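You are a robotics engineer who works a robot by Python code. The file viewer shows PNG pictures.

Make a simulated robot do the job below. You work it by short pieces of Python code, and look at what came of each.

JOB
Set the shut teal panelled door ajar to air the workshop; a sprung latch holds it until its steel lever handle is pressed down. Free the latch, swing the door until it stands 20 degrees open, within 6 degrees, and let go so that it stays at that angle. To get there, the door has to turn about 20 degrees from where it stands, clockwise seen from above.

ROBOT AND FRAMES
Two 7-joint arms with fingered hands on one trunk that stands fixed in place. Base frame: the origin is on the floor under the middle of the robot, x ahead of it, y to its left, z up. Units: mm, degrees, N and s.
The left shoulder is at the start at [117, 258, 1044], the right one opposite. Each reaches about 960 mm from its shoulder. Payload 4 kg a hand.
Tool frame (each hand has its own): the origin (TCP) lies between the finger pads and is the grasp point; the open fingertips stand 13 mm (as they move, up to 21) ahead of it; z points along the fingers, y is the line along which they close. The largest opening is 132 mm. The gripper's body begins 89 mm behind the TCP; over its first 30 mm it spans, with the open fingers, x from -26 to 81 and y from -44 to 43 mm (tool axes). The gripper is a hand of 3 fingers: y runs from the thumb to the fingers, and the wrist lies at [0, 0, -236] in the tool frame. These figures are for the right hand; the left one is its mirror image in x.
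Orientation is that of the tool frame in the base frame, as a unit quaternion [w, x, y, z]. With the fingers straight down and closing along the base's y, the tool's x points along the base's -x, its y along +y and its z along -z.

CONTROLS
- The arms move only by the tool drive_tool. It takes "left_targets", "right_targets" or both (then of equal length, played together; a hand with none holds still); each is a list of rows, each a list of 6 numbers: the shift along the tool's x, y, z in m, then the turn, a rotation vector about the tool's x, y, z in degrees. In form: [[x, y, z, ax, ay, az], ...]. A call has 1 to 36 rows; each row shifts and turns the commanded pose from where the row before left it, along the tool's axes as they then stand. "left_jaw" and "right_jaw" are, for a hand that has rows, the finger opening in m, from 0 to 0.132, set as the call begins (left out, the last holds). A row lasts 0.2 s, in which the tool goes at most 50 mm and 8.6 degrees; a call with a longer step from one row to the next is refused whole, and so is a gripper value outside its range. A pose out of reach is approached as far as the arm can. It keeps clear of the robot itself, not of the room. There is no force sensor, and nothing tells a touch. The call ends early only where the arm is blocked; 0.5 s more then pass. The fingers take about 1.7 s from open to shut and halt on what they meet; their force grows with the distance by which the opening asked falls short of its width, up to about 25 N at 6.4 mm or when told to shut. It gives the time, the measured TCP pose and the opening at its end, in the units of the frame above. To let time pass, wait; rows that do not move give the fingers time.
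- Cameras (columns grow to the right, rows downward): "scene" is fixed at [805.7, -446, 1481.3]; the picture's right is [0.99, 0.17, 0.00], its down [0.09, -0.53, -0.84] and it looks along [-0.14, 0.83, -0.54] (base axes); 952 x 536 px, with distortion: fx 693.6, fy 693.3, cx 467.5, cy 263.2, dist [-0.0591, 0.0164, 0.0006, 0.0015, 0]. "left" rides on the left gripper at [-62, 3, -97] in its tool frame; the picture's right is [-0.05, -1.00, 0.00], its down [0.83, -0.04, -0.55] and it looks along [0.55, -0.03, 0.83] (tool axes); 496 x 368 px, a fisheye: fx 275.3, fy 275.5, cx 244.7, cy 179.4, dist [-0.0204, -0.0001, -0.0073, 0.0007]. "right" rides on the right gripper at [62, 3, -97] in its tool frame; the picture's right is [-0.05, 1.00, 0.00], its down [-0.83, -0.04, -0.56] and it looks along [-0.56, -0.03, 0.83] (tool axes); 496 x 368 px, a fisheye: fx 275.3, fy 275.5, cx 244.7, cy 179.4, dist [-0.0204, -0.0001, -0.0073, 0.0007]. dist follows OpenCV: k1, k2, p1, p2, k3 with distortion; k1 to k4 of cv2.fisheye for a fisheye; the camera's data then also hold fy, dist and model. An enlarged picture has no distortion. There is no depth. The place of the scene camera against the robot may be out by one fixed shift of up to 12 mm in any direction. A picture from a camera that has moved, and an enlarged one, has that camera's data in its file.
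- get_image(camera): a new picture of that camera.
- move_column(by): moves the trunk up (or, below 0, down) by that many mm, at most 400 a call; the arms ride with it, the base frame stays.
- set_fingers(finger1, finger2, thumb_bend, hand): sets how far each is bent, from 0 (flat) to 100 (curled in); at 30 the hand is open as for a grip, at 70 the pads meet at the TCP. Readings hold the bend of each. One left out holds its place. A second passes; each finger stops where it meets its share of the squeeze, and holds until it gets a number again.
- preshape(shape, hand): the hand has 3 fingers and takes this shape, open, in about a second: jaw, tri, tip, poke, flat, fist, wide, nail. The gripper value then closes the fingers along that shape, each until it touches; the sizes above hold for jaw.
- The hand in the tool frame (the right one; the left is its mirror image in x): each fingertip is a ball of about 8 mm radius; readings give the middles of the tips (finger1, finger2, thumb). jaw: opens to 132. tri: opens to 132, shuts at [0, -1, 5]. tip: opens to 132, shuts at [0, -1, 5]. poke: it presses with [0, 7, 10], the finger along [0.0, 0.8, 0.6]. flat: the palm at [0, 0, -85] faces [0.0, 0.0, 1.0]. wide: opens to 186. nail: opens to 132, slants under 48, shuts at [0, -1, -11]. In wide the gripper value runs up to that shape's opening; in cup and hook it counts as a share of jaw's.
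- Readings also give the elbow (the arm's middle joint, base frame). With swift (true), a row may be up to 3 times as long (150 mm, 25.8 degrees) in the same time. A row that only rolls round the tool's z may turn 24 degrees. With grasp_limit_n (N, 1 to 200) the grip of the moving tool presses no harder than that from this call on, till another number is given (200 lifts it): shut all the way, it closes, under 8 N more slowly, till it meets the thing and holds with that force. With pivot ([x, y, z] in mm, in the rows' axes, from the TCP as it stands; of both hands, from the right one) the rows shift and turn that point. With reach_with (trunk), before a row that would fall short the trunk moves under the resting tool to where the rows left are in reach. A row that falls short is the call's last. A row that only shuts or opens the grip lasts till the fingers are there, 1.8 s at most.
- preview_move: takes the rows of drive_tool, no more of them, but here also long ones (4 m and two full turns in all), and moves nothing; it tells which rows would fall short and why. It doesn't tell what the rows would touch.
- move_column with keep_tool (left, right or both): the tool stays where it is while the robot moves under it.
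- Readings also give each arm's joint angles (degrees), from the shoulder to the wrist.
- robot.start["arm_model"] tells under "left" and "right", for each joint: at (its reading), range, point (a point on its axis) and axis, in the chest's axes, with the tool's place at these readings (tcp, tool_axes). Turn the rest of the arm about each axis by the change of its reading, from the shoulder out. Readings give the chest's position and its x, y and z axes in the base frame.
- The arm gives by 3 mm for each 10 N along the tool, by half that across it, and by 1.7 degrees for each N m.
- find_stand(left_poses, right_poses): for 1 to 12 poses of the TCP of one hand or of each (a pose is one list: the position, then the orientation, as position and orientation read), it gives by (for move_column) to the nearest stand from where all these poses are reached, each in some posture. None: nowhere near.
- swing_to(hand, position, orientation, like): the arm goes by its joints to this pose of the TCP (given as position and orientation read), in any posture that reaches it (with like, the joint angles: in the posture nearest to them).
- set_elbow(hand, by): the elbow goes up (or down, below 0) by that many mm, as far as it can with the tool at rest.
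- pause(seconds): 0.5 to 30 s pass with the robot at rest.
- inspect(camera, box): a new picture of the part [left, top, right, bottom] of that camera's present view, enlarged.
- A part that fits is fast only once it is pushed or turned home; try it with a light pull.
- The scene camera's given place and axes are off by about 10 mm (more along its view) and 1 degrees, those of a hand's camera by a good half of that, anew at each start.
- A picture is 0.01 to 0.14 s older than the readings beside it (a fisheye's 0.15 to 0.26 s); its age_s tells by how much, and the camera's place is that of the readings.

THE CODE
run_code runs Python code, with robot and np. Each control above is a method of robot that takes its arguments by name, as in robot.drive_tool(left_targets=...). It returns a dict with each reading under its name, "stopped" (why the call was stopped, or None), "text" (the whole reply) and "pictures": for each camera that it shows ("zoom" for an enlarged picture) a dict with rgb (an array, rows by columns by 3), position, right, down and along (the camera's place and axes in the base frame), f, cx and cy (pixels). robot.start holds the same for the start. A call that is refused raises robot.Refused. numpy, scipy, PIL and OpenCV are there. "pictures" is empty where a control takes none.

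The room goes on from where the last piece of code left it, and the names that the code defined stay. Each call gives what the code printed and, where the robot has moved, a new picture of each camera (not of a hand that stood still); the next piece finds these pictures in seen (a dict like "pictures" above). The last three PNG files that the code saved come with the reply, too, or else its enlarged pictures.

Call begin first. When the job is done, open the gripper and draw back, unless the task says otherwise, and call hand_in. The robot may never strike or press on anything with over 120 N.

Request:
begin()

```text
The code runs in /workdir/runs/start0.
time: 0.0
left_position: [500.3, 265.3, 1192.4]
left_orientation: [-0.001, -0.001, 1.0, 0.0]
left_finger_gap: 131.8
left_shape: jaw
left_bend: [30.0, 30.0, 30.0]
left_fingertips: [[-12.0, 74.0, 4.6], [11.9, 73.9, 4.6], [0.1, -75.5, 3.3]]
left_joint angles: [169.4, 47.9, -114.8, 84.5, -53.1, 115.4, -53.6]
left_elbow: [252.8, 491.2, 1253.9]
right_position: [616.1, -141.0, 1148.0]
right_orientation: [-0.001, 0.0, 1.0, 0.001]
right_finger_gap: 131.8
right_shape: jaw
right_bend: [30.0, 30.0, 30.0]
right_fingertips: [[12.5, 74.1, 5.1], [-11.6, 74.2, 4.9], [0.0, -74.8, 3.7]]
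right_joint angles: [141.6, 29.1, -81.7, 84.1, 118.0, -115.2, -26.5]
right_elbow: [379.2, -393.4, 1217.8]
trunk travel left (down, up): [-100.0, 362.0]
chest position: [84.8, -0.2, 1056.1]
chest axes: [[0.9435, -0.0002, -0.3315], [0.0, 1.0, -0.0006], [0.3315, 0.0006, 0.9435]]
at 0 s; pictures: scene, right, left
```

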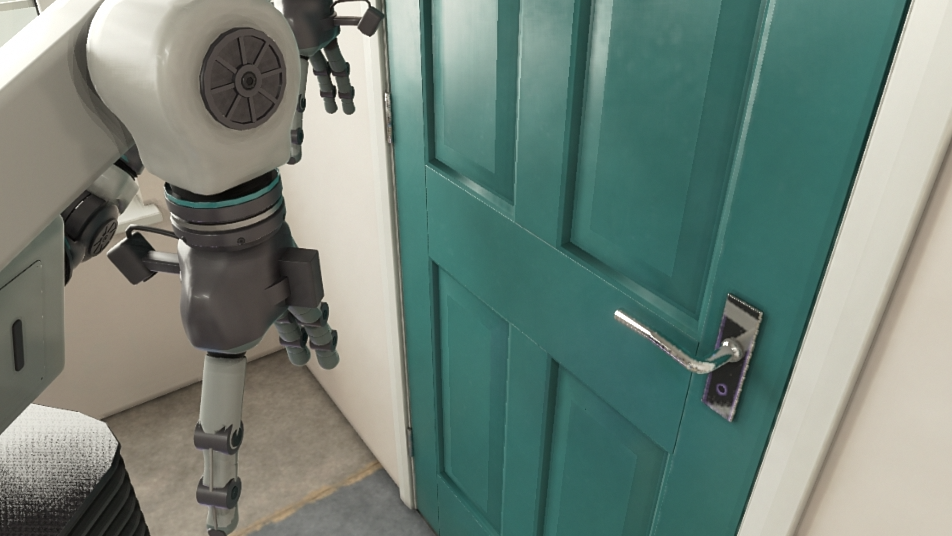

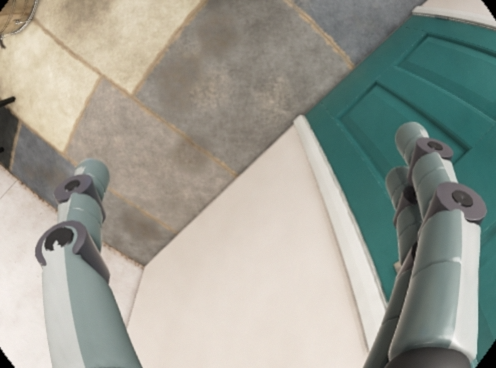

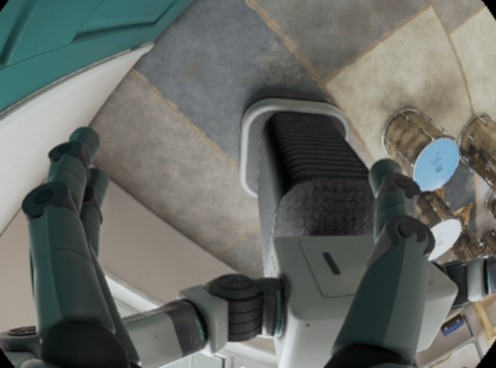

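```python
import numpy as np, cv2
from PIL import Image
s=robot.start
for k,v in s.items():
    if k not in('pictures','text'): print(k,v)
for c,p in s['pictures'].items():
    print(c,{k:v for k,v in p.items() if k!='rgb'})
r=robot.inspect(camera='scene',box=[590,270,790,440])
print({k:v for k,v in r['pictures']['zoom'].items() if k!='rgb'})
z_handle=r['pictures']['zoom']
r=robot.inspect(camera='scene',box=[330,0,480,200])
r=robot.inspect(camera='scene',box=[340,380,500,536])
```

```text
stopped None
time 0.0
left_position [500.3, 265.3, 1192.4]
left_orientation [-0.001, -0.001, 1.0, 0.0]
left_finger_gap 131.8
left_shape jaw
left_bend [30.0, 30.0, 30.0]
left_fingertips [[-12.0, 74.0, 4.6], [11.9, 73.9, 4.6], [0.1, -75.5, 3.3]]
left_joint angles [169.4, 47.9, -114.8, 84.5, -53.1, 115.4, -53.6]
left_elbow [252.8, 491.2, 1253.9]
right_position [616.1, -141.0, 1148.0]
right_orientation [-0.001, 0.0, 1.0, 0.001]
right_finger_gap 131.8
right_shape jaw
right_bend [30.0, 30.0, 30.0]
right_fingertips [[12.5, 74.1, 5.1], [-11.6, 74.2, 4.9], [0.0, -74.8, 3.7]]
right_joint angles [141.6, 29.1, -81.7, 84.1, 118.0, -115.2, -26.5]
right_elbow [379.2, -393.4, 1217.8]
trunk travel left (down, up) [-100.0, 362.0]
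chest position [84.8, -0.2, 1056.1]
chest axes [[0.9435, -0.0002, -0.3315], [0.0, 1.0, -0.0006], [0.3315, 0.0006, 0.9435]]
arm_model {'left': {'at': [169.39, 47.87, -114.79, 84.51, -53.06, 115.37, -53.59], 'range': [[-66.0, 170.0], [-23.0, 147.0], [-147.0, 147.0], [2.0, 144.0], [-164.0, 164.0], [-115.0, 115.0], [-172.0, 172.0]], 'point': [[34.0, 184.0, -0.3], [34.0, 257.5, -0.3], [46.2, 333.0, 67.0], [91.5, 490.1, 242.5], [158.2, 451.3, 338.6], [259.1, 263.3, 489.7], [277.6, 263.3, 437.9]], 'axis': [[0.0002, -1.0, -0.0006], [-0.9839, -0.0003, 0.1787], [-0.1197, -0.7413, -0.6604], [0.8376, 0.2817, -0.468], [-0.542, 0.5355, -0.6477], [0.5579, 0.8057, 0.1992], [-0.3357, -0.0005, 0.942]], 'slides': [False, False, False, False, False, False, False], 'tcp': [338.5, 263.4, 267.0], 'tool_axes': [[-0.942, -0.0015, -0.3357], [-0.0016, 1.0, 0.0], [0.3357, 0.0005, -0.942]]}, 'right': {'at': [141.6, 29.12, -81.66, 84.08, 118.02, -115.22, -26.52], 'range': [[-66.0, 170.0], [-23.0, 147.0], [-147.0, 147.0], [2.0, 144.0], [-164.0, 164.0], [-115.0, 115.0], [-172.0, 172.0]], 'point': [[34.1, -185.3, -0.6], [34.1, -258.9, -0.6], [89.0, -308.5, 69.4], [222.9, -397.0, 247.6], [267.5, -318.6, 331.6], [382.5, -142.8, 487.3], [401.0, -142.8, 435.5]], 'axis': [[0.0002, -1.0, -0.0006], [0.7871, 0.0005, -0.6168], [0.539, -0.4869, 0.6873], [-0.8223, -0.1272, 0.5547], [0.2373, 0.8093, 0.5373], [0.8429, -0.4465, 0.3002], [0.3358, 0.0004, -0.942]], 'slides': [False, False, False, False, False, False, False], 'tcp': [461.8, -142.7, 264.6], 'tool_axes': [[-0.942, 0.0, -0.3358], [-0.0001, 1.0, 0.0004], [0.3358, 0.0004, -0.942]]}}
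scene {'position': array([ 805.7, -446. , 1481.3]), 'right': array([0.9862, 0.1656, 0.    ]), 'down': array([ 0.0889, -0.5296, -0.8436]), 'along': array([-0.1397,  0.8319, -0.537 ]), 'f': 693.6, 'cx': 467.5, 'cy': 263.2, 'fy': 693.3, 'dist': array([-0.0591,  0.0164,  0.0006,  0.0015,  0.    ]), 'model': 'radial', 'age_s': 0.042}
right {'position': array([ 554. , -137.3, 1244.4]), 'right': array([ 5.190e-02,  9.986e-01, -1.000e-04]), 'down': array([ 0.8302, -0.0431,  0.5558]), 'along': array([ 0.555 , -0.029 , -0.8313]), 'f': 275.3, 'cx': 244.7, 'cy': 179.4, 'fy': 275.5, 'dist': array([-0.0204, -0.0001, -0.0073,  0.0007]), 'model': 'fisheye', 'age_s': 0.212}
left {'position': array([ 563.8,  266.3, 1288.7]), 'right': array([ 5.200e-02, -9.987e-01, -3.000e-04]), 'down': array([-0.8297, -0.0434,  0.5566]), 'along': array([-0.5558, -0.0287, -0.8308]), 'f': 275.3, 'cx': 244.7, 'cy': 179.4, 'fy': 275.5, 'dist': array([-0.0204, -0.0001, -0.0073,  0.0007]), 'model': 'fisheye', 'age_s': 0.201}
{'position': array([ 805.7, -446. , 1481.3]), 'right': array([0.9862, 0.1656, 0.    ]), 'down': array([ 0.0889, -0.5296, -0.8436]), 'along': array([-0.1397,  0.8319, -0.537 ]), 'f': 2158.9, 'cx': -223.5, 'cy': -21.3, 'age_s': 0.042}
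at 0 s; pictures: 002_zoom.png, 003_zoom.png, 004_zoom.png
```

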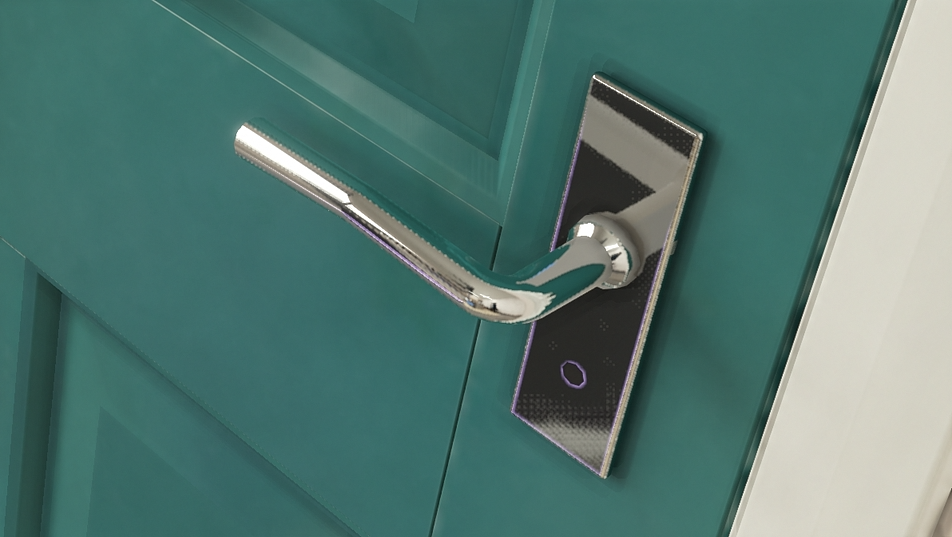

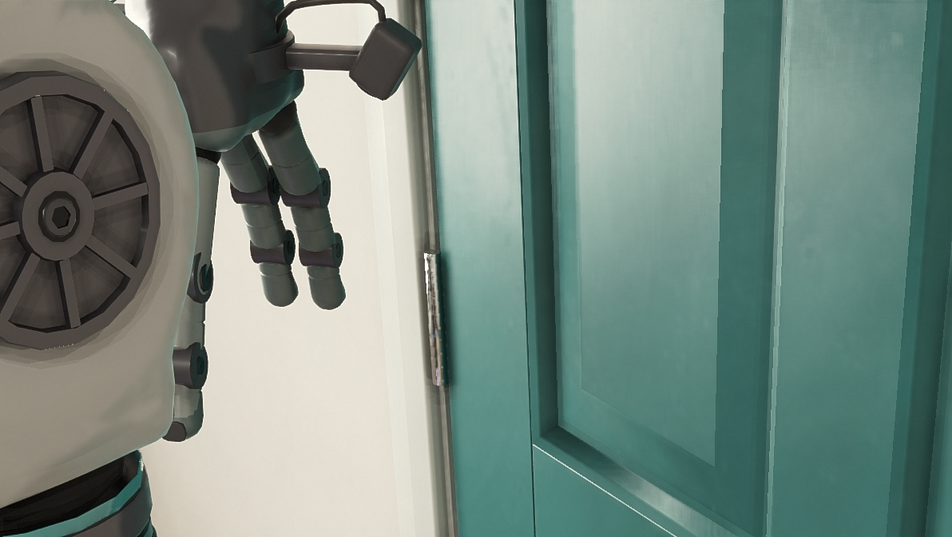

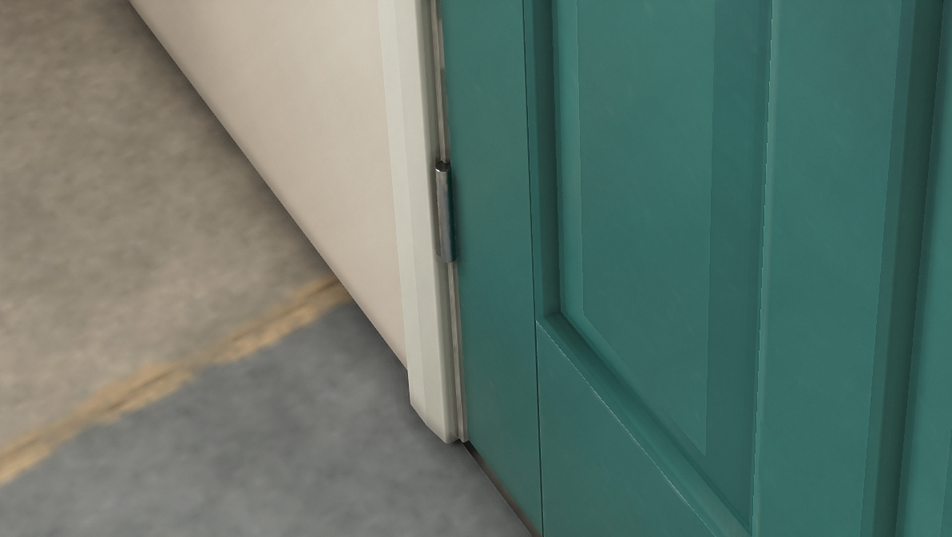

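```python
from scipy.spatial.transform import Rotation as Rot
np.set_printoptions(precision=3,suppress=True)
def ray(p,u,v):
    pt=np.array([[[u,v]]],float)
    K=np.array([[p['f'],0,p['cx']],[0,p.get('fy',p['f']),p['cy']],[0,0,1]])
    if p.get('model')=='fisheye':
        x,y=cv2.fisheye.undistortPoints(pt,K,np.array(p['dist'],float))[0,0]
    elif p.get('model')=='radial':
        x,y=cv2.undistortPoints(pt,K,np.array(p['dist'],float))[0,0]
    else:
        x,y=(u-p['cx'])/p['f'],(v-p['cy'])/p['f']
    d=x*np.array(p['right'])+y*np.array(p['down'])+np.array(p['along'])
    return np.array(p['position'],float),d/np.linalg.norm(d)
def proj(p,P):
    P=np.atleast_2d(P)-p['position']
    C=np.stack([P@p['right'],P@p['down'],P@p['along']],1)
    K=np.array([[p['f'],0,p['cx']],[0,p.get('fy',p['f']),p['cy']],[0,0,1]])
    if p.get('model')=='fisheye':
        r=np.hypot(C[:,0],C[:,1]);th=np.arctan2(r,C[:,2]);k=p['dist']
        td=th*(1+k[0]*th**2+k[1]*th**4+k[2]*th**6+k[3]*th**8)
        return np.stack([K[0,0]*td*C[:,0]/r+K[0,2],K[1,1]*td*C[:,1]/r+K[1,2]],1)
    d=np.array(p['dist'],float) if p.get('model')=='radial' else np.zeros(5)
    return cv2.projectPoints(C,np.zeros(3),np.zeros(3),K,d)[0][:,0]
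def onz(p,u,v,z=0):
    o,d=ray(p,u,v);return o+d*(z-o[2])/d[2]
def onplane(p,u,v,P0,n):
    o,d=ray(p,u,v);return o+d*((P0-o)@n)/(d@n)
def tri(rays):
    A=np.zeros((3,3));b=np.zeros(3)
    for o,d in rays:
        M=np.eye(3)-np.outer(d,d);A+=M;b+=M@o
    P=np.linalg.solve(A,b)
    return P,[np.linalg.norm(np.cross(P-o,d)) for o,d in rays]
S0=s['pictures']['scene'];R0=s['pictures']['right'];L0=s['pictures']['left']
for uv in [(417,509),(437,535),(412,509),(401,499),(306,367),(400,486),(285,348),(100,419)]:
    print('S',uv,onz(S0,*uv))
for uv in [(303,116),(413,13),(294,122),(143,267),(360,62)]:
    print('R',uv,onz(R0,*uv))
for uv in [(154,43),(190,2),(133,68)]:
    print('L',uv,onz(L0,*uv))
# horizontal lines on door
for a,b in [((427,165),(697,338)),((430,257),(668,452))]:
    A=onz(S0,*a,1000);B=onz(S0,*b,1000);print(A,B,np.degrees(np.arctan2(*(B-A)[1::-1])))
Image.fromarray(R0['rgb']).resize((1488,1104),Image.LANCZOS).save('r.png')
Image.fromarray(S0['rgb']).resize((1904,1072),Image.LANCZOS).save('s.png')
```

```text
S (417, 509) [486.746 668.389   0.   ]
S (437, 535) [552.95  600.749   0.   ]
S (412, 509) [474.089 666.2     0.   ]
S (401, 499) [438.61  692.016   0.   ]
S (306, 367) [   8.651 1145.891    0.   ]
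S (400, 486) [425.736 732.731   0.   ]
S (285, 348) [ -95.58  1225.416    0.   ]
S (100, 419) [-518.83   813.716    0.   ]
R (303, 116) [1029.668  121.425    0.   ]
R (413, 13) [457.747 685.351   0.   ]
R (294, 122) [1060.502   77.442    0.   ]
R (143, 267) [ 2159.04  -1010.336     0.   ]
R (360, 62) [749.091 396.205   0.   ]
L (154, 43) [447.388 686.334   0.   ]
L (190, 2) [639.346 514.948   0.   ]
L (133, 68) [328.16  801.984  -0.   ]
[ 563.448  589.003 1000.   ] [ 957.329  189.273 1000.   ] -45.422318501021394
[ 629.491  306.407 1000.   ] [ 913.293   14.216 1000.   ] -45.83434848442707
at 0 s; pictures: r.png, s.png
```

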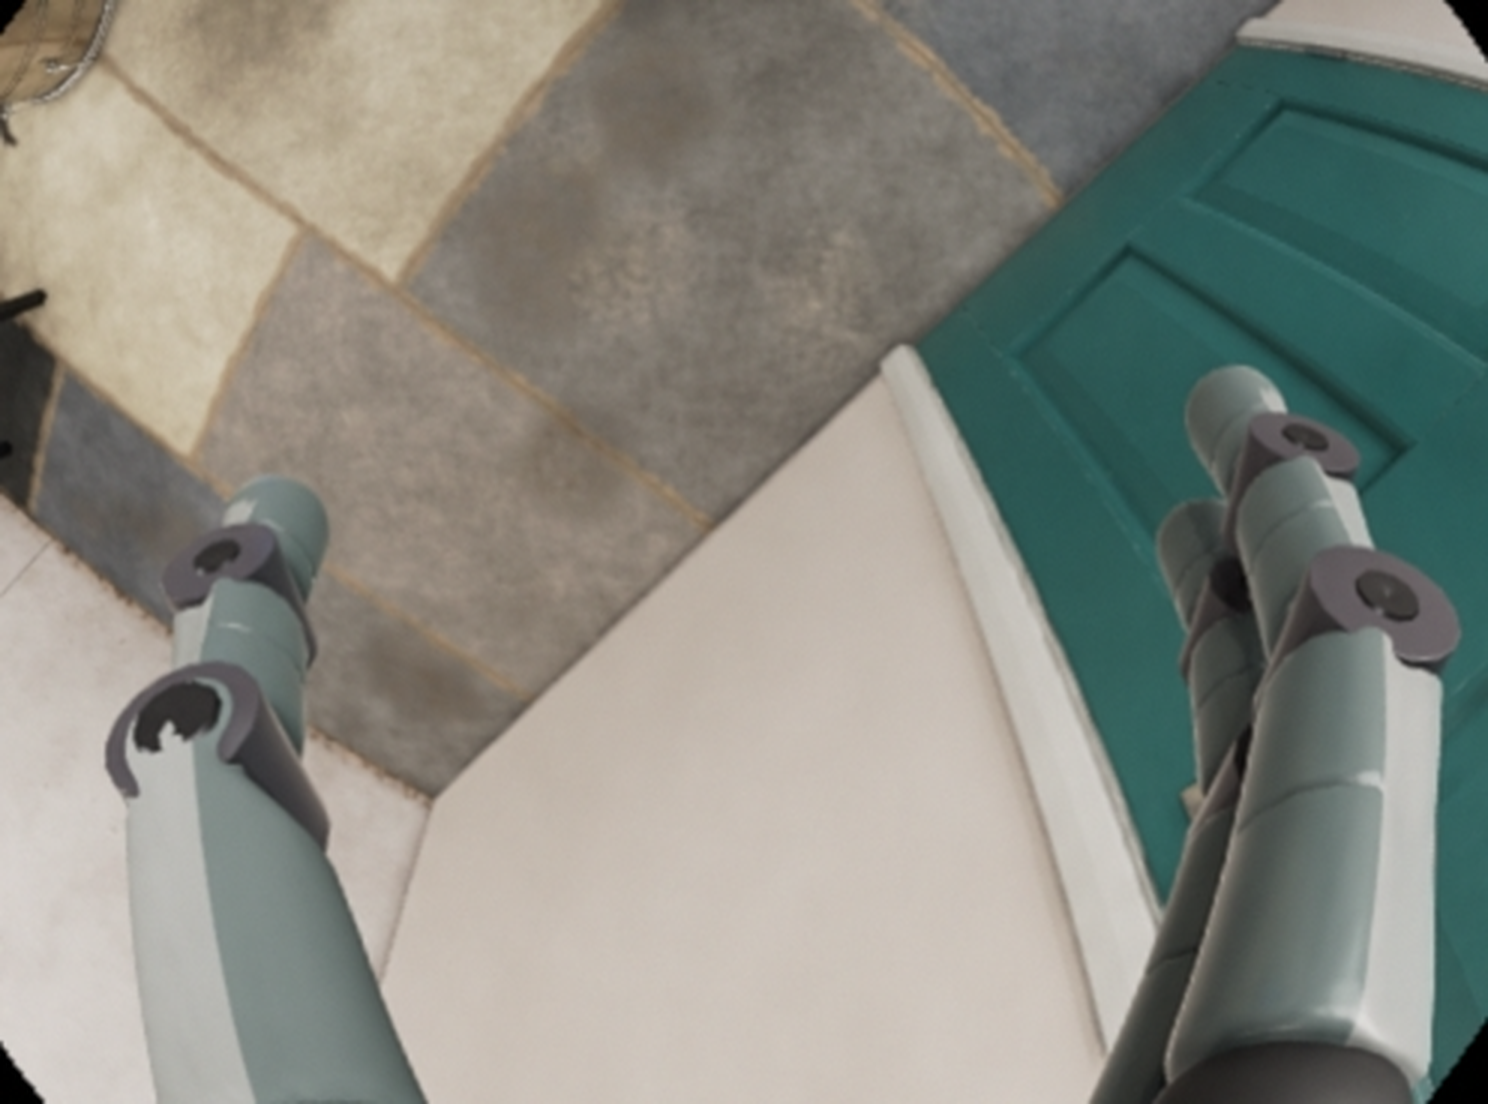

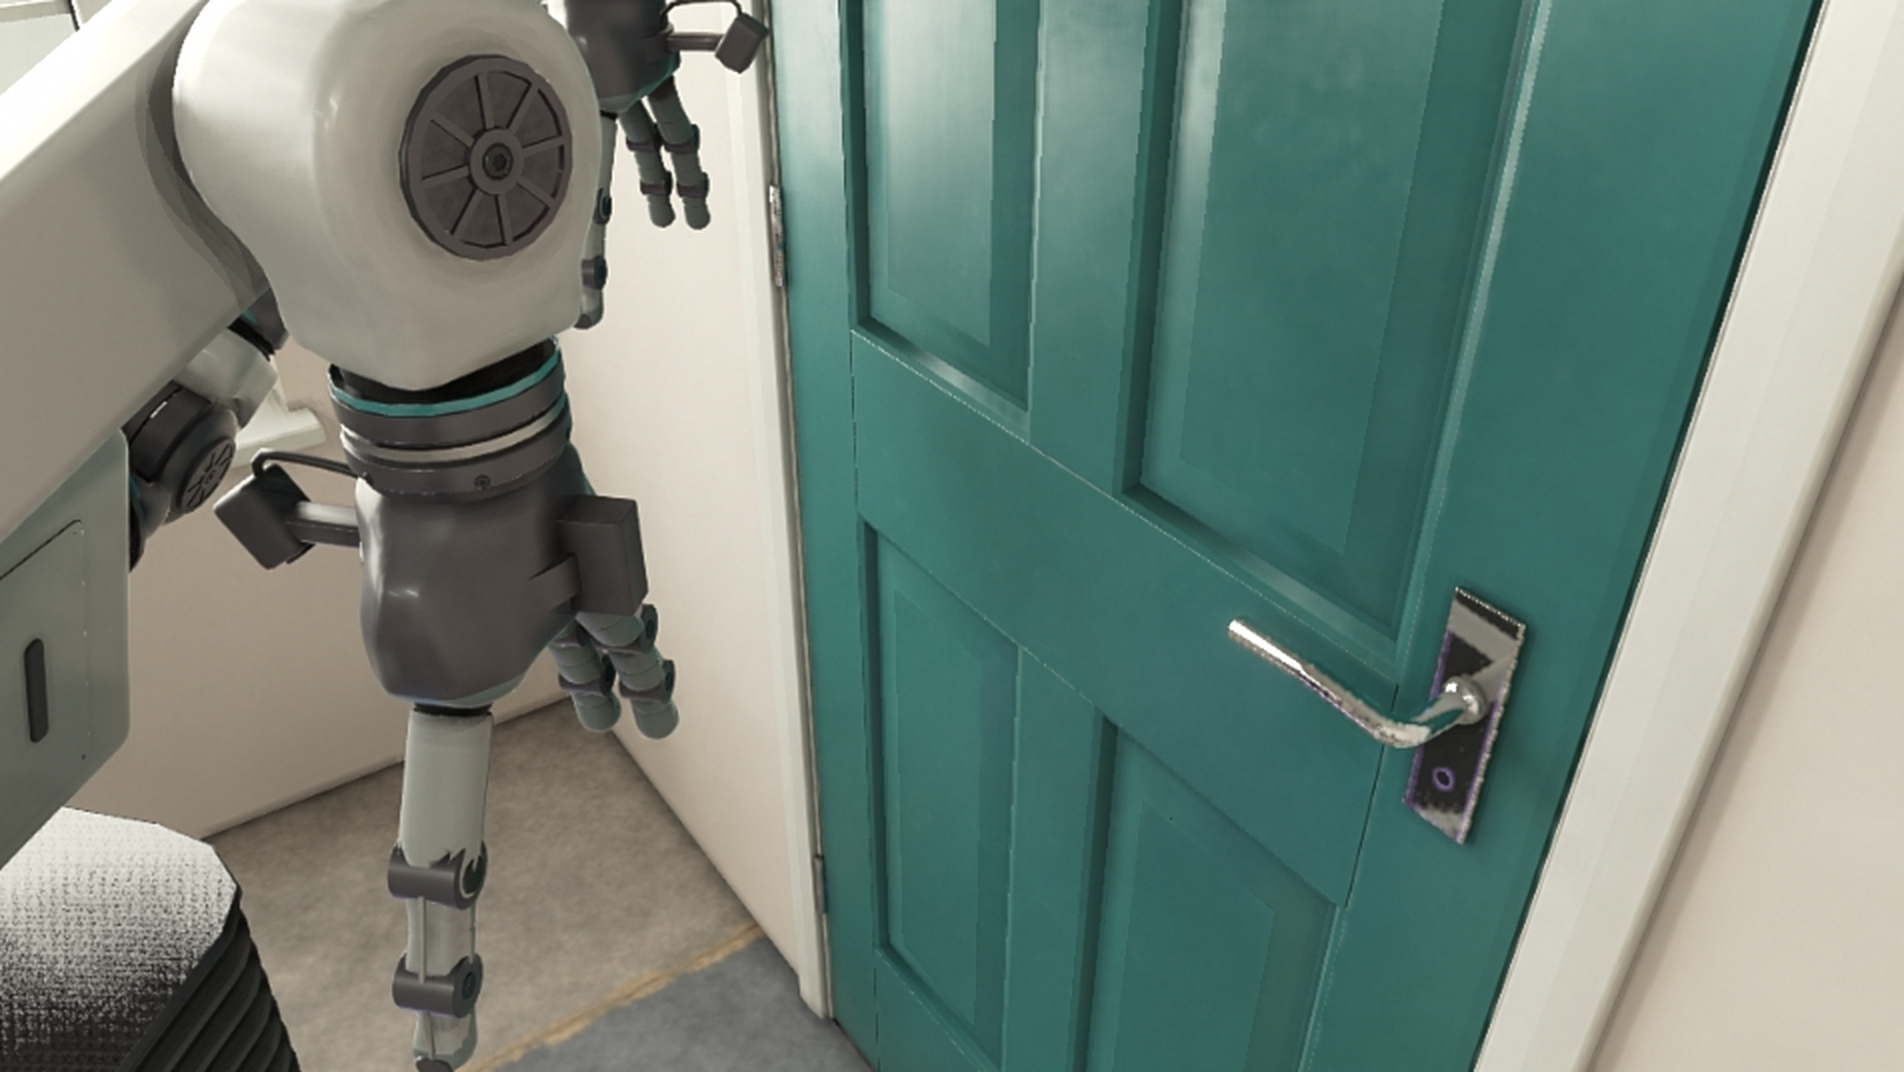

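```python
ang=np.radians(-45.3)
t=np.array([np.cos(ang),np.sin(ang),0]); n=np.array([t[1],-t[0],0]); up=np.array([0,0,1.])
print(t,n)
P0=np.array([478,672,0.])
def dc(P): return np.array([(P-P0)@t,(P-P0)@n,P[2]])
for name,uv,off in [('rose',(610,248),8),('pTL',(596,74),5),('pTR',(703,135),5),('pBL',(512,411),5),('pBR',(604,478),5),('tip',(243,137),55),('bend',(495,300),55),('tip',(243,137),65),('bend',(495,300),65)]:
    P=onplane(z_handle,*uv,P0+n*off,n);print(name,P,dc(P))
for uv in [(388,93),(390,143),(409,428),(411,456),(909,0),(750,500),(427,165),(697,338)]:
    P=onplane(S0,*uv,P0,n);print(uv,P,dc(P))
```

```text
[ 0.703 -0.711  0.   ] [-0.711 -0.703  0.   ]
rose [ 985.982  147.297 1022.097] [ 730.27     8.    1022.097]
pTL [ 972.921  164.76  1078.81 ] [ 708.671    5.    1078.81 ]
pTR [1001.01   136.376 1078.462] [ 748.604    5.    1078.462]
pBL [972.862 164.82  930.094] [708.587   5.    930.094]
pBR [1000.822  136.566  929.477] [748.336   5.    929.477]
tip [ 867.963  199.74  1014.744] [ 609.98    55.    1014.744]
bend [ 946.965  119.906 1017.376] [ 722.295   55.    1017.376]
tip [ 866.714  186.785 1024.104] [ 618.31    65.    1024.104]
bend [ 944.131  108.553 1026.683] [ 728.372   65.    1026.683]
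(388, 93) [ 480.022  669.957 1092.351] [   2.875   -0.    1092.351]
(390, 143) [477.368 672.638 999.133] [ -0.898  -0.    999.133]
(409, 428) [479.426 670.559 289.331] [  2.028   0.    289.331]
(411, 456) [479.846 670.134 194.803] [  2.625  -0.    194.803]
(909, 0) [1033.721  110.429 1380.654] [ 790.056    0.    1380.654]
(750, 500) [1036.077  108.048  840.491] [793.405   0.    840.491]
(427, 165) [ 564.475  584.614 1002.041] [ 122.94    -0.    1002.041]
(697, 338) [ 957.012  187.946 1001.005] [ 681.      -0.    1001.005]
at 0 s; pictures: none, as the robot has not moved
```

```python
def q2R(q): return Rot.from_quat([q[1],q[2],q[3],q[0]]).as_matrix()
def R2q(R):
    q=Rot.from_matrix(R).as_quat();return [float(q[3]),float(q[0]),float(q[1]),float(q[2])]
state=dict(robot.start)
def upd(r):
    for k,v in r.items():
        if k not in('pictures','text'): state[k]=v
    return r
def pose(h): return np.array(state[h+'_position'],float),q2R(state[h+'_orientation'])
def rows_from(p,R,poses):
    rows=[]
    for p2,R2 in poses:
        rows.append([float(x) for x in list(R.T@(p2-p)/1000)+list(Rot.from_matrix(R.T@R2).as_rotvec(degrees=True))])
        p,R=p2,R2
    return rows
def interp(p,R,p2,R2,ds=30,da=6):
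    rv=Rot.from_matrix(R.T@R2).as_rotvec()
    N=int(max(1,np.ceil(np.linalg.norm(p2-p)/ds),np.ceil(np.degrees(np.linalg.norm(rv))/da)))
    return [(p+(p2-p)*i/N,R@Rot.from_rotvec(rv*i/N).as_matrix()) for i in range(1,N+1)]
def show(r,h='right'):
    print('t',r['time'],'stopped',r['stopped'])
    for k in ('position','orientation','finger_gap','bend','fingertips','joint angles','elbow'):
        if h+'_'+k in r: print('  ',k,r[h+'_'+k])
def goto(h,p2,R2,ds=30,da=6,**kw):
    p,R=pose(h)
    rows=rows_from(p,R,interp(p,R,np.array(p2,float),R2,ds,da))
    r=upd(robot.drive_tool(**{h+'_targets':rows},**kw));show(r,h);return r
def W(a,b,z): return P0+a*t+b*n+z*up
Rg=np.stack([-t,up,-n],1);print(np.linalg.det(Rg))
p,R=pose('right')
pv=W(670,260,1020)
def rotabout(p,R,c,ax,deg):
    M=Rot.from_rotvec(np.radians(deg)*ax).as_matrix();return c+M@(p-c),M@R
g=(W(660,55,1020),Rg)
g2=rotabout(*g,W(730,0,1020),-n,-45)
g3=rotabout(*g2,P0,up,-5)
g4=rotabout(*g,P0,up,-5)
g5=rotabout(*g,P0,up,-20)
g6=(g5[0]-g5[1][:,2]*120,g5[1])
print(robot.preview_move(right_targets=rows_from(p,R,[(pv,Rg),g,g2,g3,g4,g5,g6]))['text'])
```

```text
1.0
every row is in reach
right fingertips at the last pose, as now bent (base frame): [[592.0, 11.0, 1095.0], [602.0, -11.0, 1095.0], [597.0, -1.0, 946.0]]
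at 0 s; pictures: scene
```

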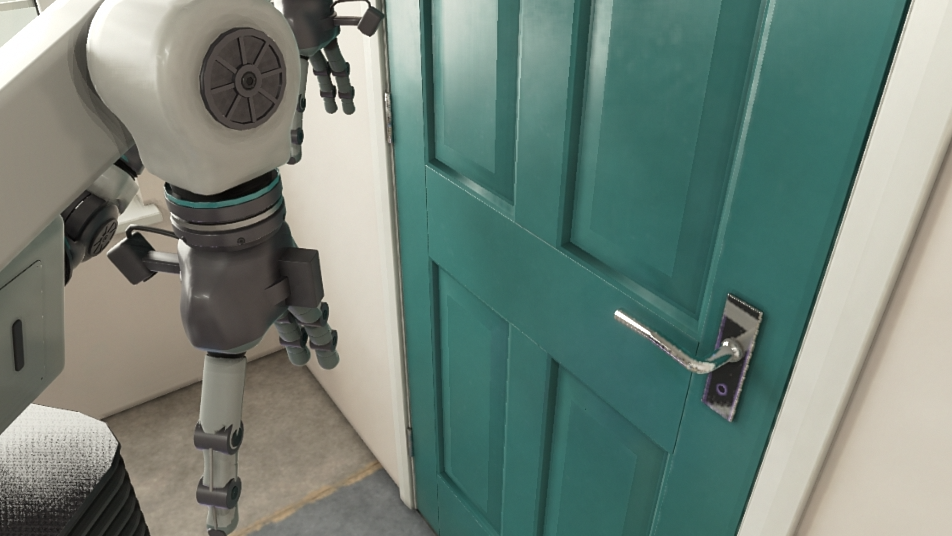

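```python
r=goto('right',pv,Rg,ds=25,da=5)
print(r['text'])
```

```text
t 5.1 stopped None
   position [764.2, 11.0, 1021.8]
   orientation [0.275, 0.27, 0.653, 0.652]
   finger_gap 131.8
   bend [30.0, 30.0, 30.0]
   fingertips [[12.5, 74.1, 5.1], [-11.6, 74.2, 4.9], [0.0, -74.8, 3.7]]
   joint angles [75.8, 36.3, -62.3, 108.1, 11.7, -22.1, 52.0]
   elbow [367.7, -439.6, 901.6]
time: 5.1
left_position: [500.2, 265.6, 1192.3]
left_orientation: [-0.001, -0.001, 1.0, -0.001]
left_finger_gap: 131.8
left_shape: jaw
left_bend: [30.0, 30.0, 30.0]
left_fingertips: [[-12.0, 74.0, 4.6], [11.9, 73.9, 4.6], [0.1, -75.5, 3.3]]
left_joint angles: [169.2, 48.0, -114.8, 84.6, -53.1, 115.3, -53.6]
left_elbow: [252.8, 491.2, 1253.9]
right_position: [764.2, 11.0, 1021.8]
right_orientation: [0.275, 0.27, 0.653, 0.652]
right_finger_gap: 131.8
right_shape: jaw
right_bend: [30.0, 30.0, 30.0]
right_fingertips: [[12.5, 74.1, 5.1], [-11.6, 74.2, 4.9], [0.0, -74.8, 3.7]]
right_joint angles: [75.8, 36.3, -62.3, 108.1, 11.7, -22.1, 52.0]
right_elbow: [367.7, -439.6, 901.6]
right joints allow a turn about the tool's z of: [190.0, -360.0]
trunk travel left (down, up): [-100.0, 362.0]
chest position: [84.5, 1.3, 1055.3]
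chest axes: [[0.9438, -0.0002, -0.3304], [0.0, 1.0, -0.0006], [0.3304, 0.0005, 0.9438]]
at 5 s; pictures: scene, right
```

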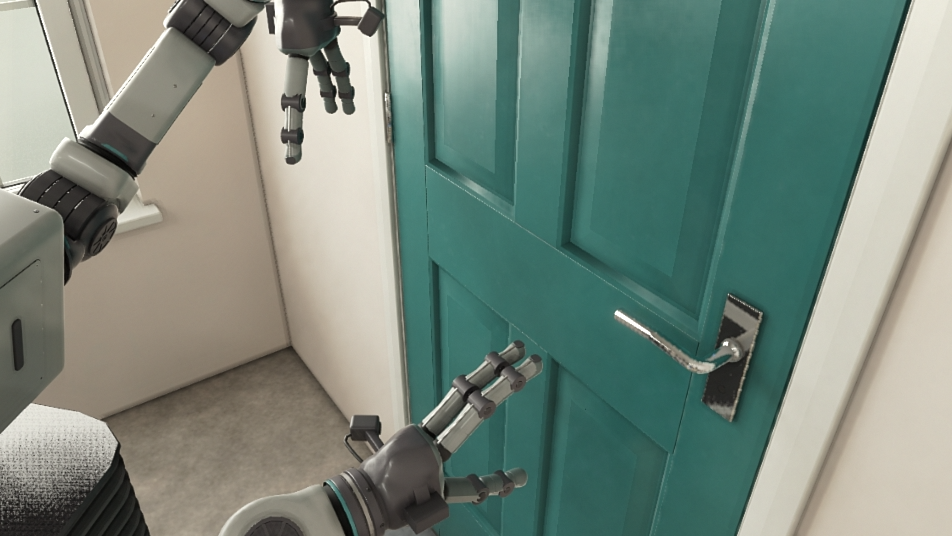

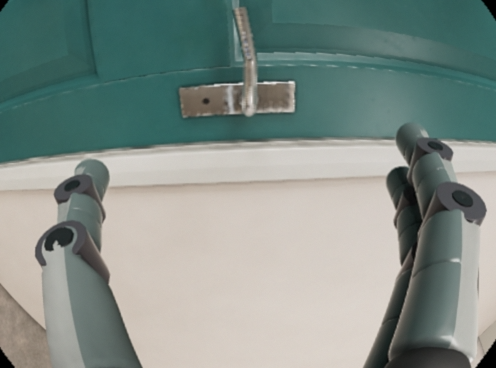

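```python
R1=seen['right'];S1=seen['scene']
zr1=robot.inspect(camera='right',box=[160,0,320,130])['pictures']['zoom']
zs1=robot.inspect(camera='scene',box=[420,320,600,520])['pictures']['zoom']
for z in (zr1,zs1): print({k:v for k,v in z.items() if k!='rgb'},z['rgb'].shape)
p,R=pose('right')
tips=np.array(state['right_fingertips'])@R.T+p
print(tips,proj(zs1,tips),proj(R1,tips))
```

```text
{'position': array([ 652. ,  -12. , 1023.4]), 'right': array([ 0.031, -0.034,  0.999]), 'down': array([ 0.188, -0.981, -0.04 ]), 'along': array([ 0.982,  0.189, -0.024]), 'f': 691.6, 'cx': 263.6, 'cy': 589.4, 'age_s': 0.228} (496, 496, 3)
{'position': array([ 805.7, -446. , 1481.3]), 'right': array([0.986, 0.166, 0.   ]), 'down': array([ 0.089, -0.53 , -0.844]), 'along': array([-0.14 ,  0.832, -0.537]), 'f': 1839.9, 'cx': 362.6, 'cy': -150.8, 'age_s': 0.025} (537, 952, 3)
[[ 758.597   23.774 1095.817]
 [ 775.396    6.494 1096.087]
 [ 767.279   13.3    947.007]] [[458.011  69.036]
 [503.669 107.969]
 [466.737 405.962]] [[406.445 140.308]
 [395.815 183.657]
 [ 93.9   179.06 ]]
at 5 s; pictures: 009_zoom.png, 010_zoom.png
```

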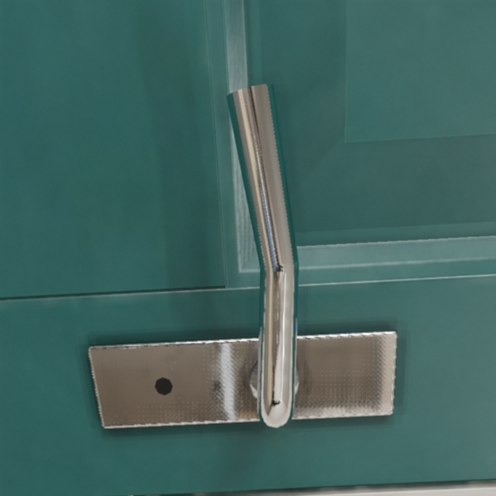

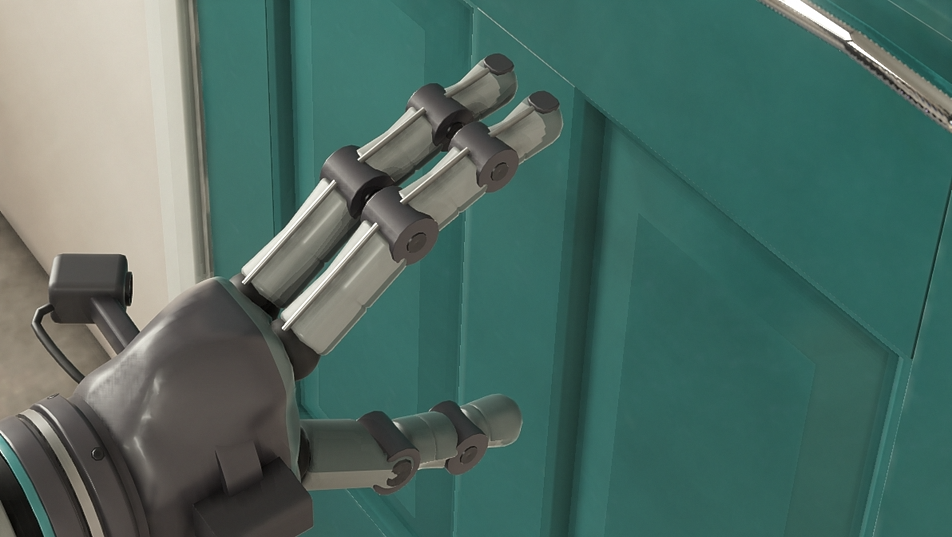

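```python
views=[]
def snap(tag,box_pts,pad=25):
    pr=robot.get_image(camera='right')['pictures']['right']
    uv=proj(pr,box_pts)
    b=[max(0,int(uv[:,0].min()-pad)),max(0,int(uv[:,1].min()-pad)),min(496,int(uv[:,0].max()+pad)),min(368,int(uv[:,1].max()+pad))]
    z=robot.inspect(camera='right',box=b)['pictures']['zoom']
    Image.fromarray(z['rgb']).resize((z['rgb'].shape[1]*2,z['rgb'].shape[0]*2),Image.LANCZOS).save(tag+'.png')
    return pr,z
hp=np.array([W(605,60,1020),W(705,5,1080),W(750,5,1080),W(705,5,928),W(750,5,928),W(735,70,1020)])
r=goto('right',W(560,200,1110),Rg)
S2=r['pictures']['scene'];P2=pose('right')
R2,zr2=snap('v2',hp,15)
zs2=robot.inspect(camera='scene',box=[400,150,600,380])['pictures']['zoom']
Image.fromarray(zs2['rgb']).save('s2.png')
r=goto('right',W(620,170,950),Rg)
S3=r['pictures']['scene'];P3=pose('right')
R3,zr3=snap('v3',hp,15)
```

```text
t 7.2 stopped None
   position [729.9, 135.4, 1109.5]
   orientation [0.272, 0.272, 0.653, 0.653]
   finger_gap 131.8
   bend [30.0, 30.0, 30.0]
   fingertips [[12.5, 74.1, 5.1], [-11.6, 74.2, 4.9], [0.0, -74.8, 3.7]]
   joint angles [88.1, 19.7, -66.0, 105.2, 11.4, -38.7, 56.3]
   elbow [428.4, -344.5, 940.6]
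Traceback (most recent call last):
  File "code7", line 12, in <module>
    S2=r['pictures']['scene'];P2=pose('right')
       ~~~~~~~~~~~~~^^^^^^^^^
KeyError: 'scene'
at 7 s; pictures: scene, right
```

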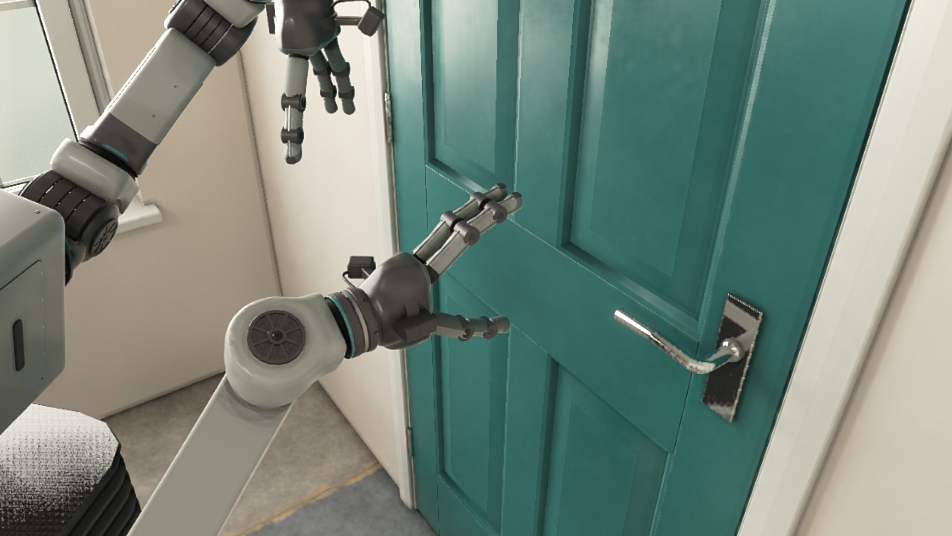

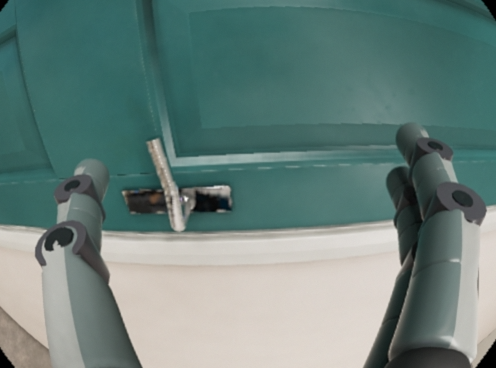

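```python
S2=seen['scene'];P2=pose('right')
R2,zr2=snap('v2',hp,15)
zs2=robot.inspect(camera='scene',box=[400,150,600,380])['pictures']['zoom']
Image.fromarray(zs2['rgb']).save('s2.png')
r=goto('right',W(620,170,950),Rg)
P3=pose('right')
R3,zr3=snap('v3',hp,15)
```

```text
t 8.9 stopped None
   position [792.2, 109.9, 951.5]
   orientation [0.271, 0.273, 0.652, 0.654]
   finger_gap 131.8
   bend [30.0, 30.0, 30.0]
   fingertips [[12.5, 74.1, 5.1], [-11.6, 74.2, 4.9], [0.0, -74.8, 3.7]]
   joint angles [70.9, 18.3, -63.1, 90.9, -2.5, -18.8, 54.4]
   elbow [387.4, -340.6, 850.0]
at 9 s; pictures: scene, right, v2.png, s2.png, v3.png
```

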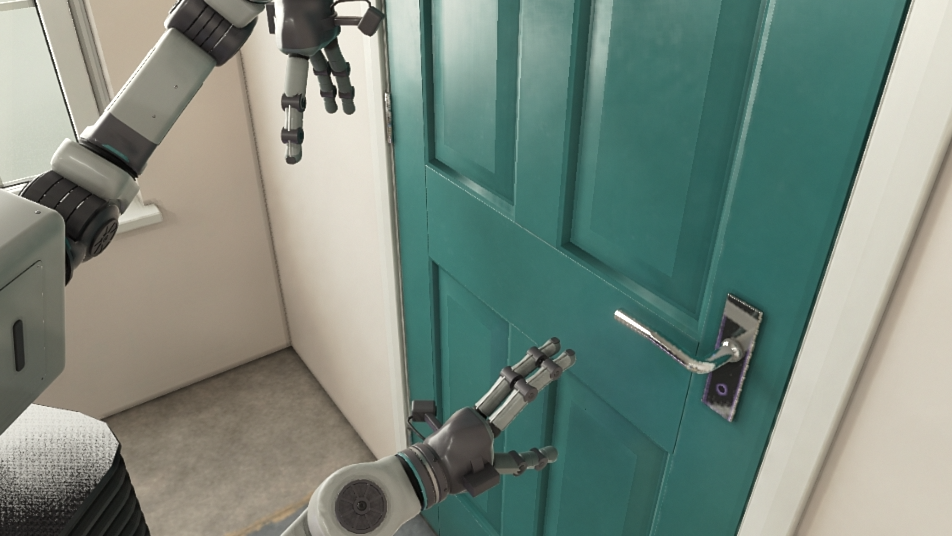

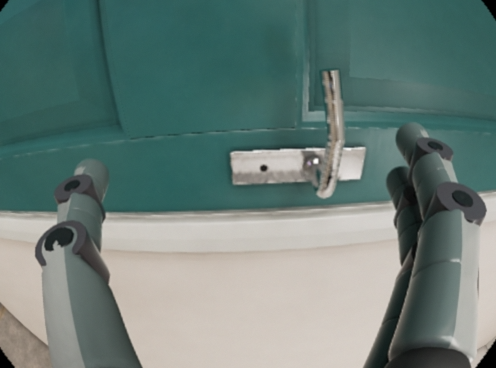

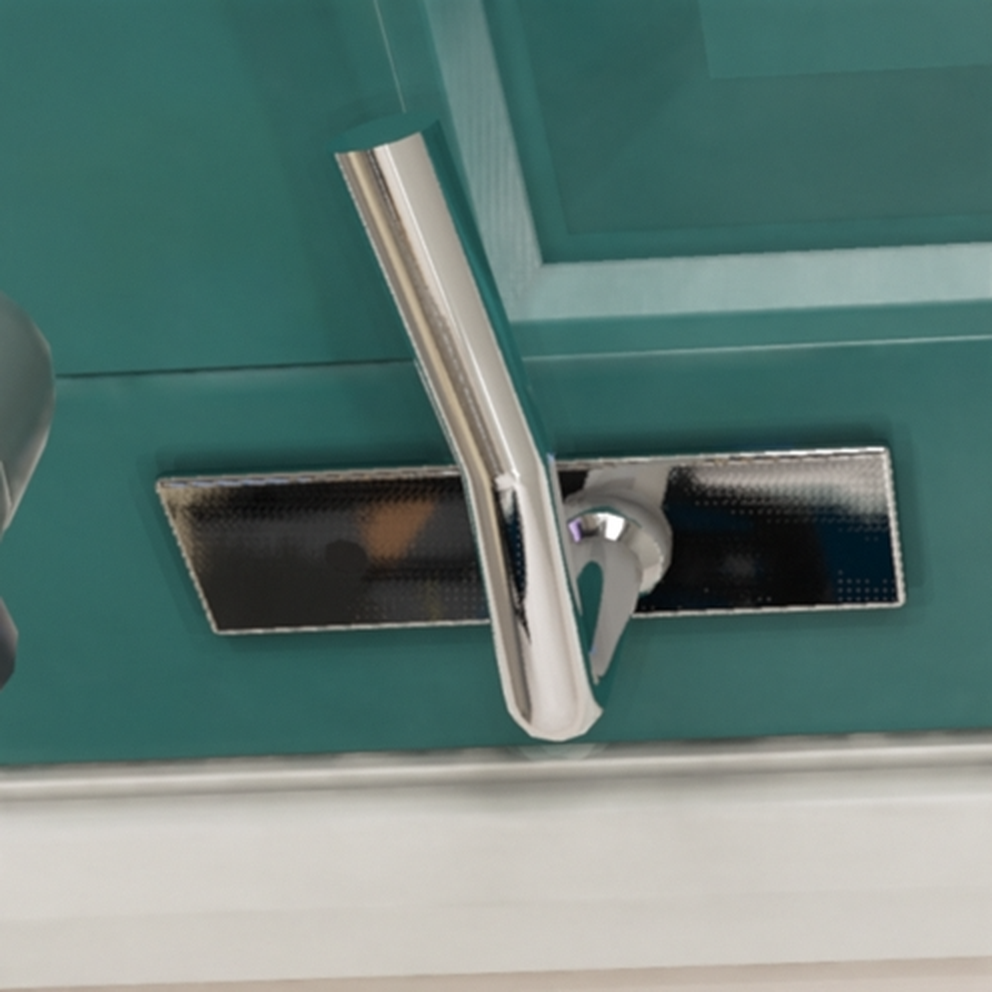

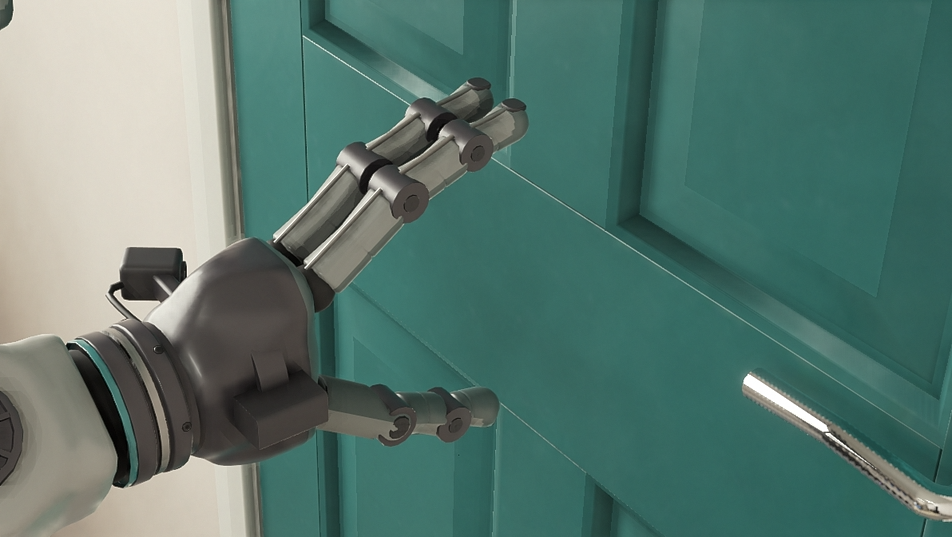

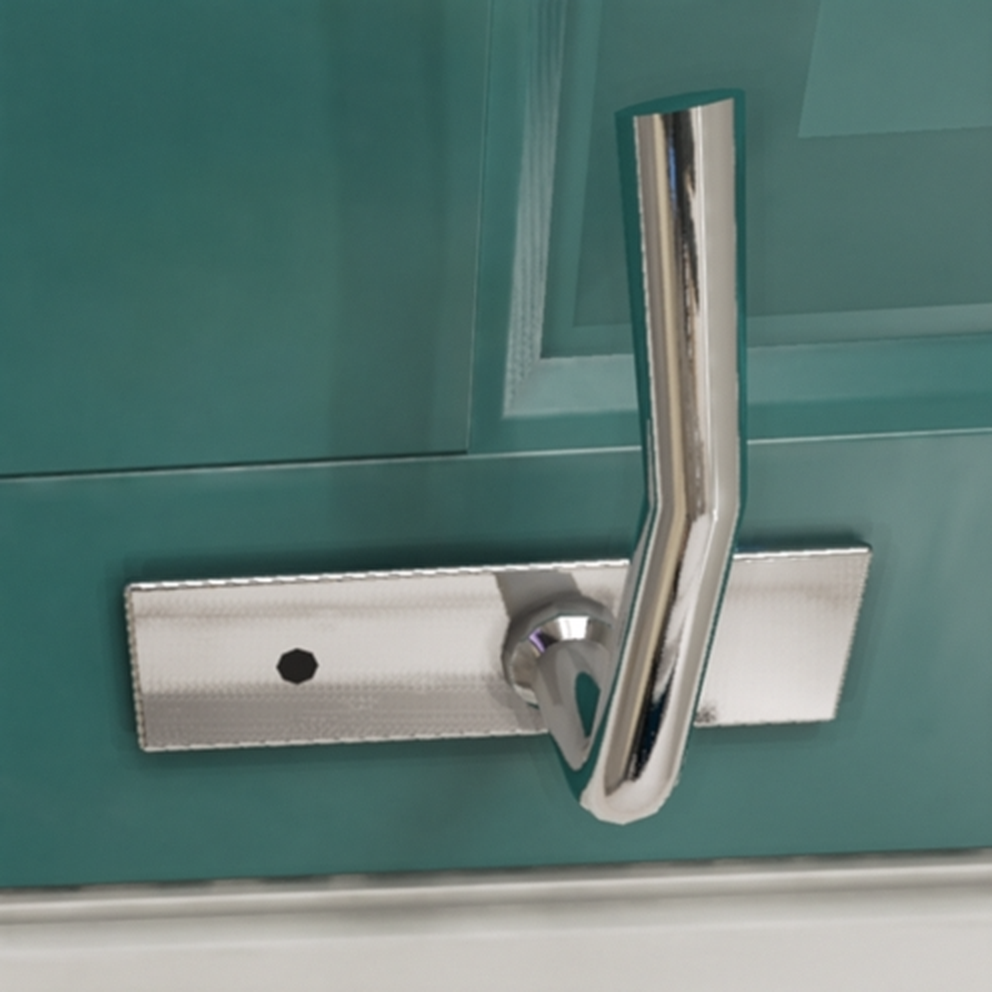

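```python
from scipy.optimize import least_squares
def h2(uv): return ((uv[0]-.5)/2,(uv[1]-.5)/2)
obs={
'TL':[(zr1,(397,332)),(zr2,h2((888,448))),(zr3,h2((872,545))),(z_handle,(596,74))],
'TR':[(zr1,(393,414)),(zr2,h2((904,606))),(zr3,h2((835,719))),(z_handle,(703,135))],
'BL':[(zr1,(88,347)),(zr2,h2((157,481))),(zr3,h2((125,586))),(z_handle,(512,411))],
'BR':[(zr1,(103,428)),(zr2,h2((216,633))),(zr3,h2((141,750))),(z_handle,(604,478))],
'key':[(zr1,(163,386)),(zr2,h2((346,553))),(zr3,h2((297,666))),(z_handle,(573,374))],
'tip':[(zr1,(250,88)),(zr2,h2((385,133))),(zr3,h2((680,102))),(z_handle,(246,137))],
'kink':[(zr1,(278,268)),(zr2,h2((503,465))),(zr3,h2((696,510))),(z_handle,(350,200))],
'junc':[(zr1,(225,287)),(zr3,h2((470,452))),(z_handle,(500,226))],
}
def is_scene(p): return np.linalg.norm(np.array(p['position'])-S0['position'])<1
def corr(p,x):
    q=dict(p);A=np.stack([p['right'],p['down'],p['along']],1)
    A2=A@Rot.from_rotvec(np.radians(x[3:6])).as_matrix()
    q['position']=np.array(p['position'])+A@x[:3];q['right'],q['down'],q['along']=A2.T;return q
ft=np.array(state['right_fingertips'])
known=[]
for P,uv in zip(tips,[(494,77),(540,116),(499,419)]): known.append((zs1,P,uv))
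for P,uv in zip(ft@P2[1].T+P2[0],[(474,96),(510,119),(479,407)]): known.append((zs2,P,uv))
pl,Rl=pose('left');lt=np.array(state['left_fingertips'])@Rl.T+pl
print(proj(S0,lt))
for P,uv in zip(lt,[(331,105),(348,106),(293,156)] if lt[0,0]<lt[1,0] else [(348,106),(331,105),(293,156)]): known.append((S0,P,uv))
names=list(obs)
X0=np.concatenate([np.zeros(12)]+[tri([ray(p,*uv) for p,uv in obs[k]])[0] for k in names])
for i,k in enumerate(names): print(k,dc(X0[12+3*i:15+3*i]))
def res(X):
    o=[X[:3]/8,X[3:6]/0.8,X[6:9]/4,X[9:12]/0.5]
    for i,k in enumerate(names):
        for p,uv in obs[k]:
            q=corr(p,X[:6] if is_scene(p) else X[6:12])
            o.append((proj(q,X[12+3*i:15+3*i])[0]-uv)/p['f']/(0.002 if k not in('tip','kink') else 0.005))
    for p,P,uv in known: o.append((proj(corr(p,X[:6]),P)[0]-uv)/p['f']/0.003)
    # floor point
    return np.concatenate(o)
sol=least_squares(res,X0);X=sol.x
print(X[:12],np.sqrt(np.mean(sol.fun**2)),np.abs(sol.fun).max())
cov=np.linalg.inv(sol.jac.T@sol.jac);sd=np.sqrt(np.diag(cov))
pts={k:X[12+3*i:15+3*i] for i,k in enumerate(names)}
for i,k in enumerate(names): print(k,pts[k],dc(pts[k]),sd[12+3*i:15+3*i])
cS=X[:6].copy();cR=X[6:12].copy()
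S0c=corr(S0,cS)
for a,b in [((427,165),(697,338)),((430,257),(668,452))]:
    A=onz(S0c,*a,1000);B=onz(S0c,*b,1000);print(A,B,np.degrees(np.arctan2(*(B-A)[1::-1])))
print(onz(S0c,417,509),onz(S0c,437,535))
```

```text
[[338.57  106.401]
 [320.171 105.425]
 [282.465 152.453]]
TL [ 700.883    3.972 1083.057]
TR [ 742.406    5.086 1083.421]
BL [702.076   0.779 929.355]
BR [743.531   2.026 929.858]
key [722.311   3.36  965.009]
tip [ 602.757   54.251 1017.396]
kink [ 659.924   61.933 1025.95 ]
junc [ 677.588   -2.033 1000.99 ]
[-5.088 -3.247  5.719 -0.088 -0.566  0.028  0.416 -0.42   2.555 -0.297
 -0.793 -0.427] 0.5034708044034009 1.585758141114342
TL [ 959.016  168.904 1078.071] [ 695.944   11.969 1078.071] [1.917 3.338 2.728]
TR [ 986.581  139.433 1078.24 ] [ 736.282   13.105 1078.24 ] [1.978 3.38  2.749]
BL [957.662 167.047 929.918] [696.312  14.237 929.918] [2.206 3.265 2.703]
BR [985.687 138.099 930.006] [736.601  14.679 930.006] [2.288 3.303 2.75 ]
key [970.971 152.292 963.93 ] [716.161  15.156 963.93 ] [2.133 3.292 2.729]
tip [ 856.331  200.962 1015.051] [ 600.93    62.408 1015.051] [2.256 3.342 2.694]
kink [ 890.179  156.113 1022.792] [ 656.617   69.896 1022.792] [2.435 3.318 2.721]
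junc [944.435 187.014 998.008] [672.815   9.595 998.008] [2.132 3.286 2.722]
[ 547.215  588.143 1000.   ] [ 942.695  191.375 1000.   ] -45.093170557248705
[ 615.192  307.512 1000.   ] [ 900.453   17.575 1000.   ] -45.46576048148627
[463.989 666.749   0.   ] [530.713 599.571   0.   ]
at 9 s; pictures: none, as the robot has not moved
```

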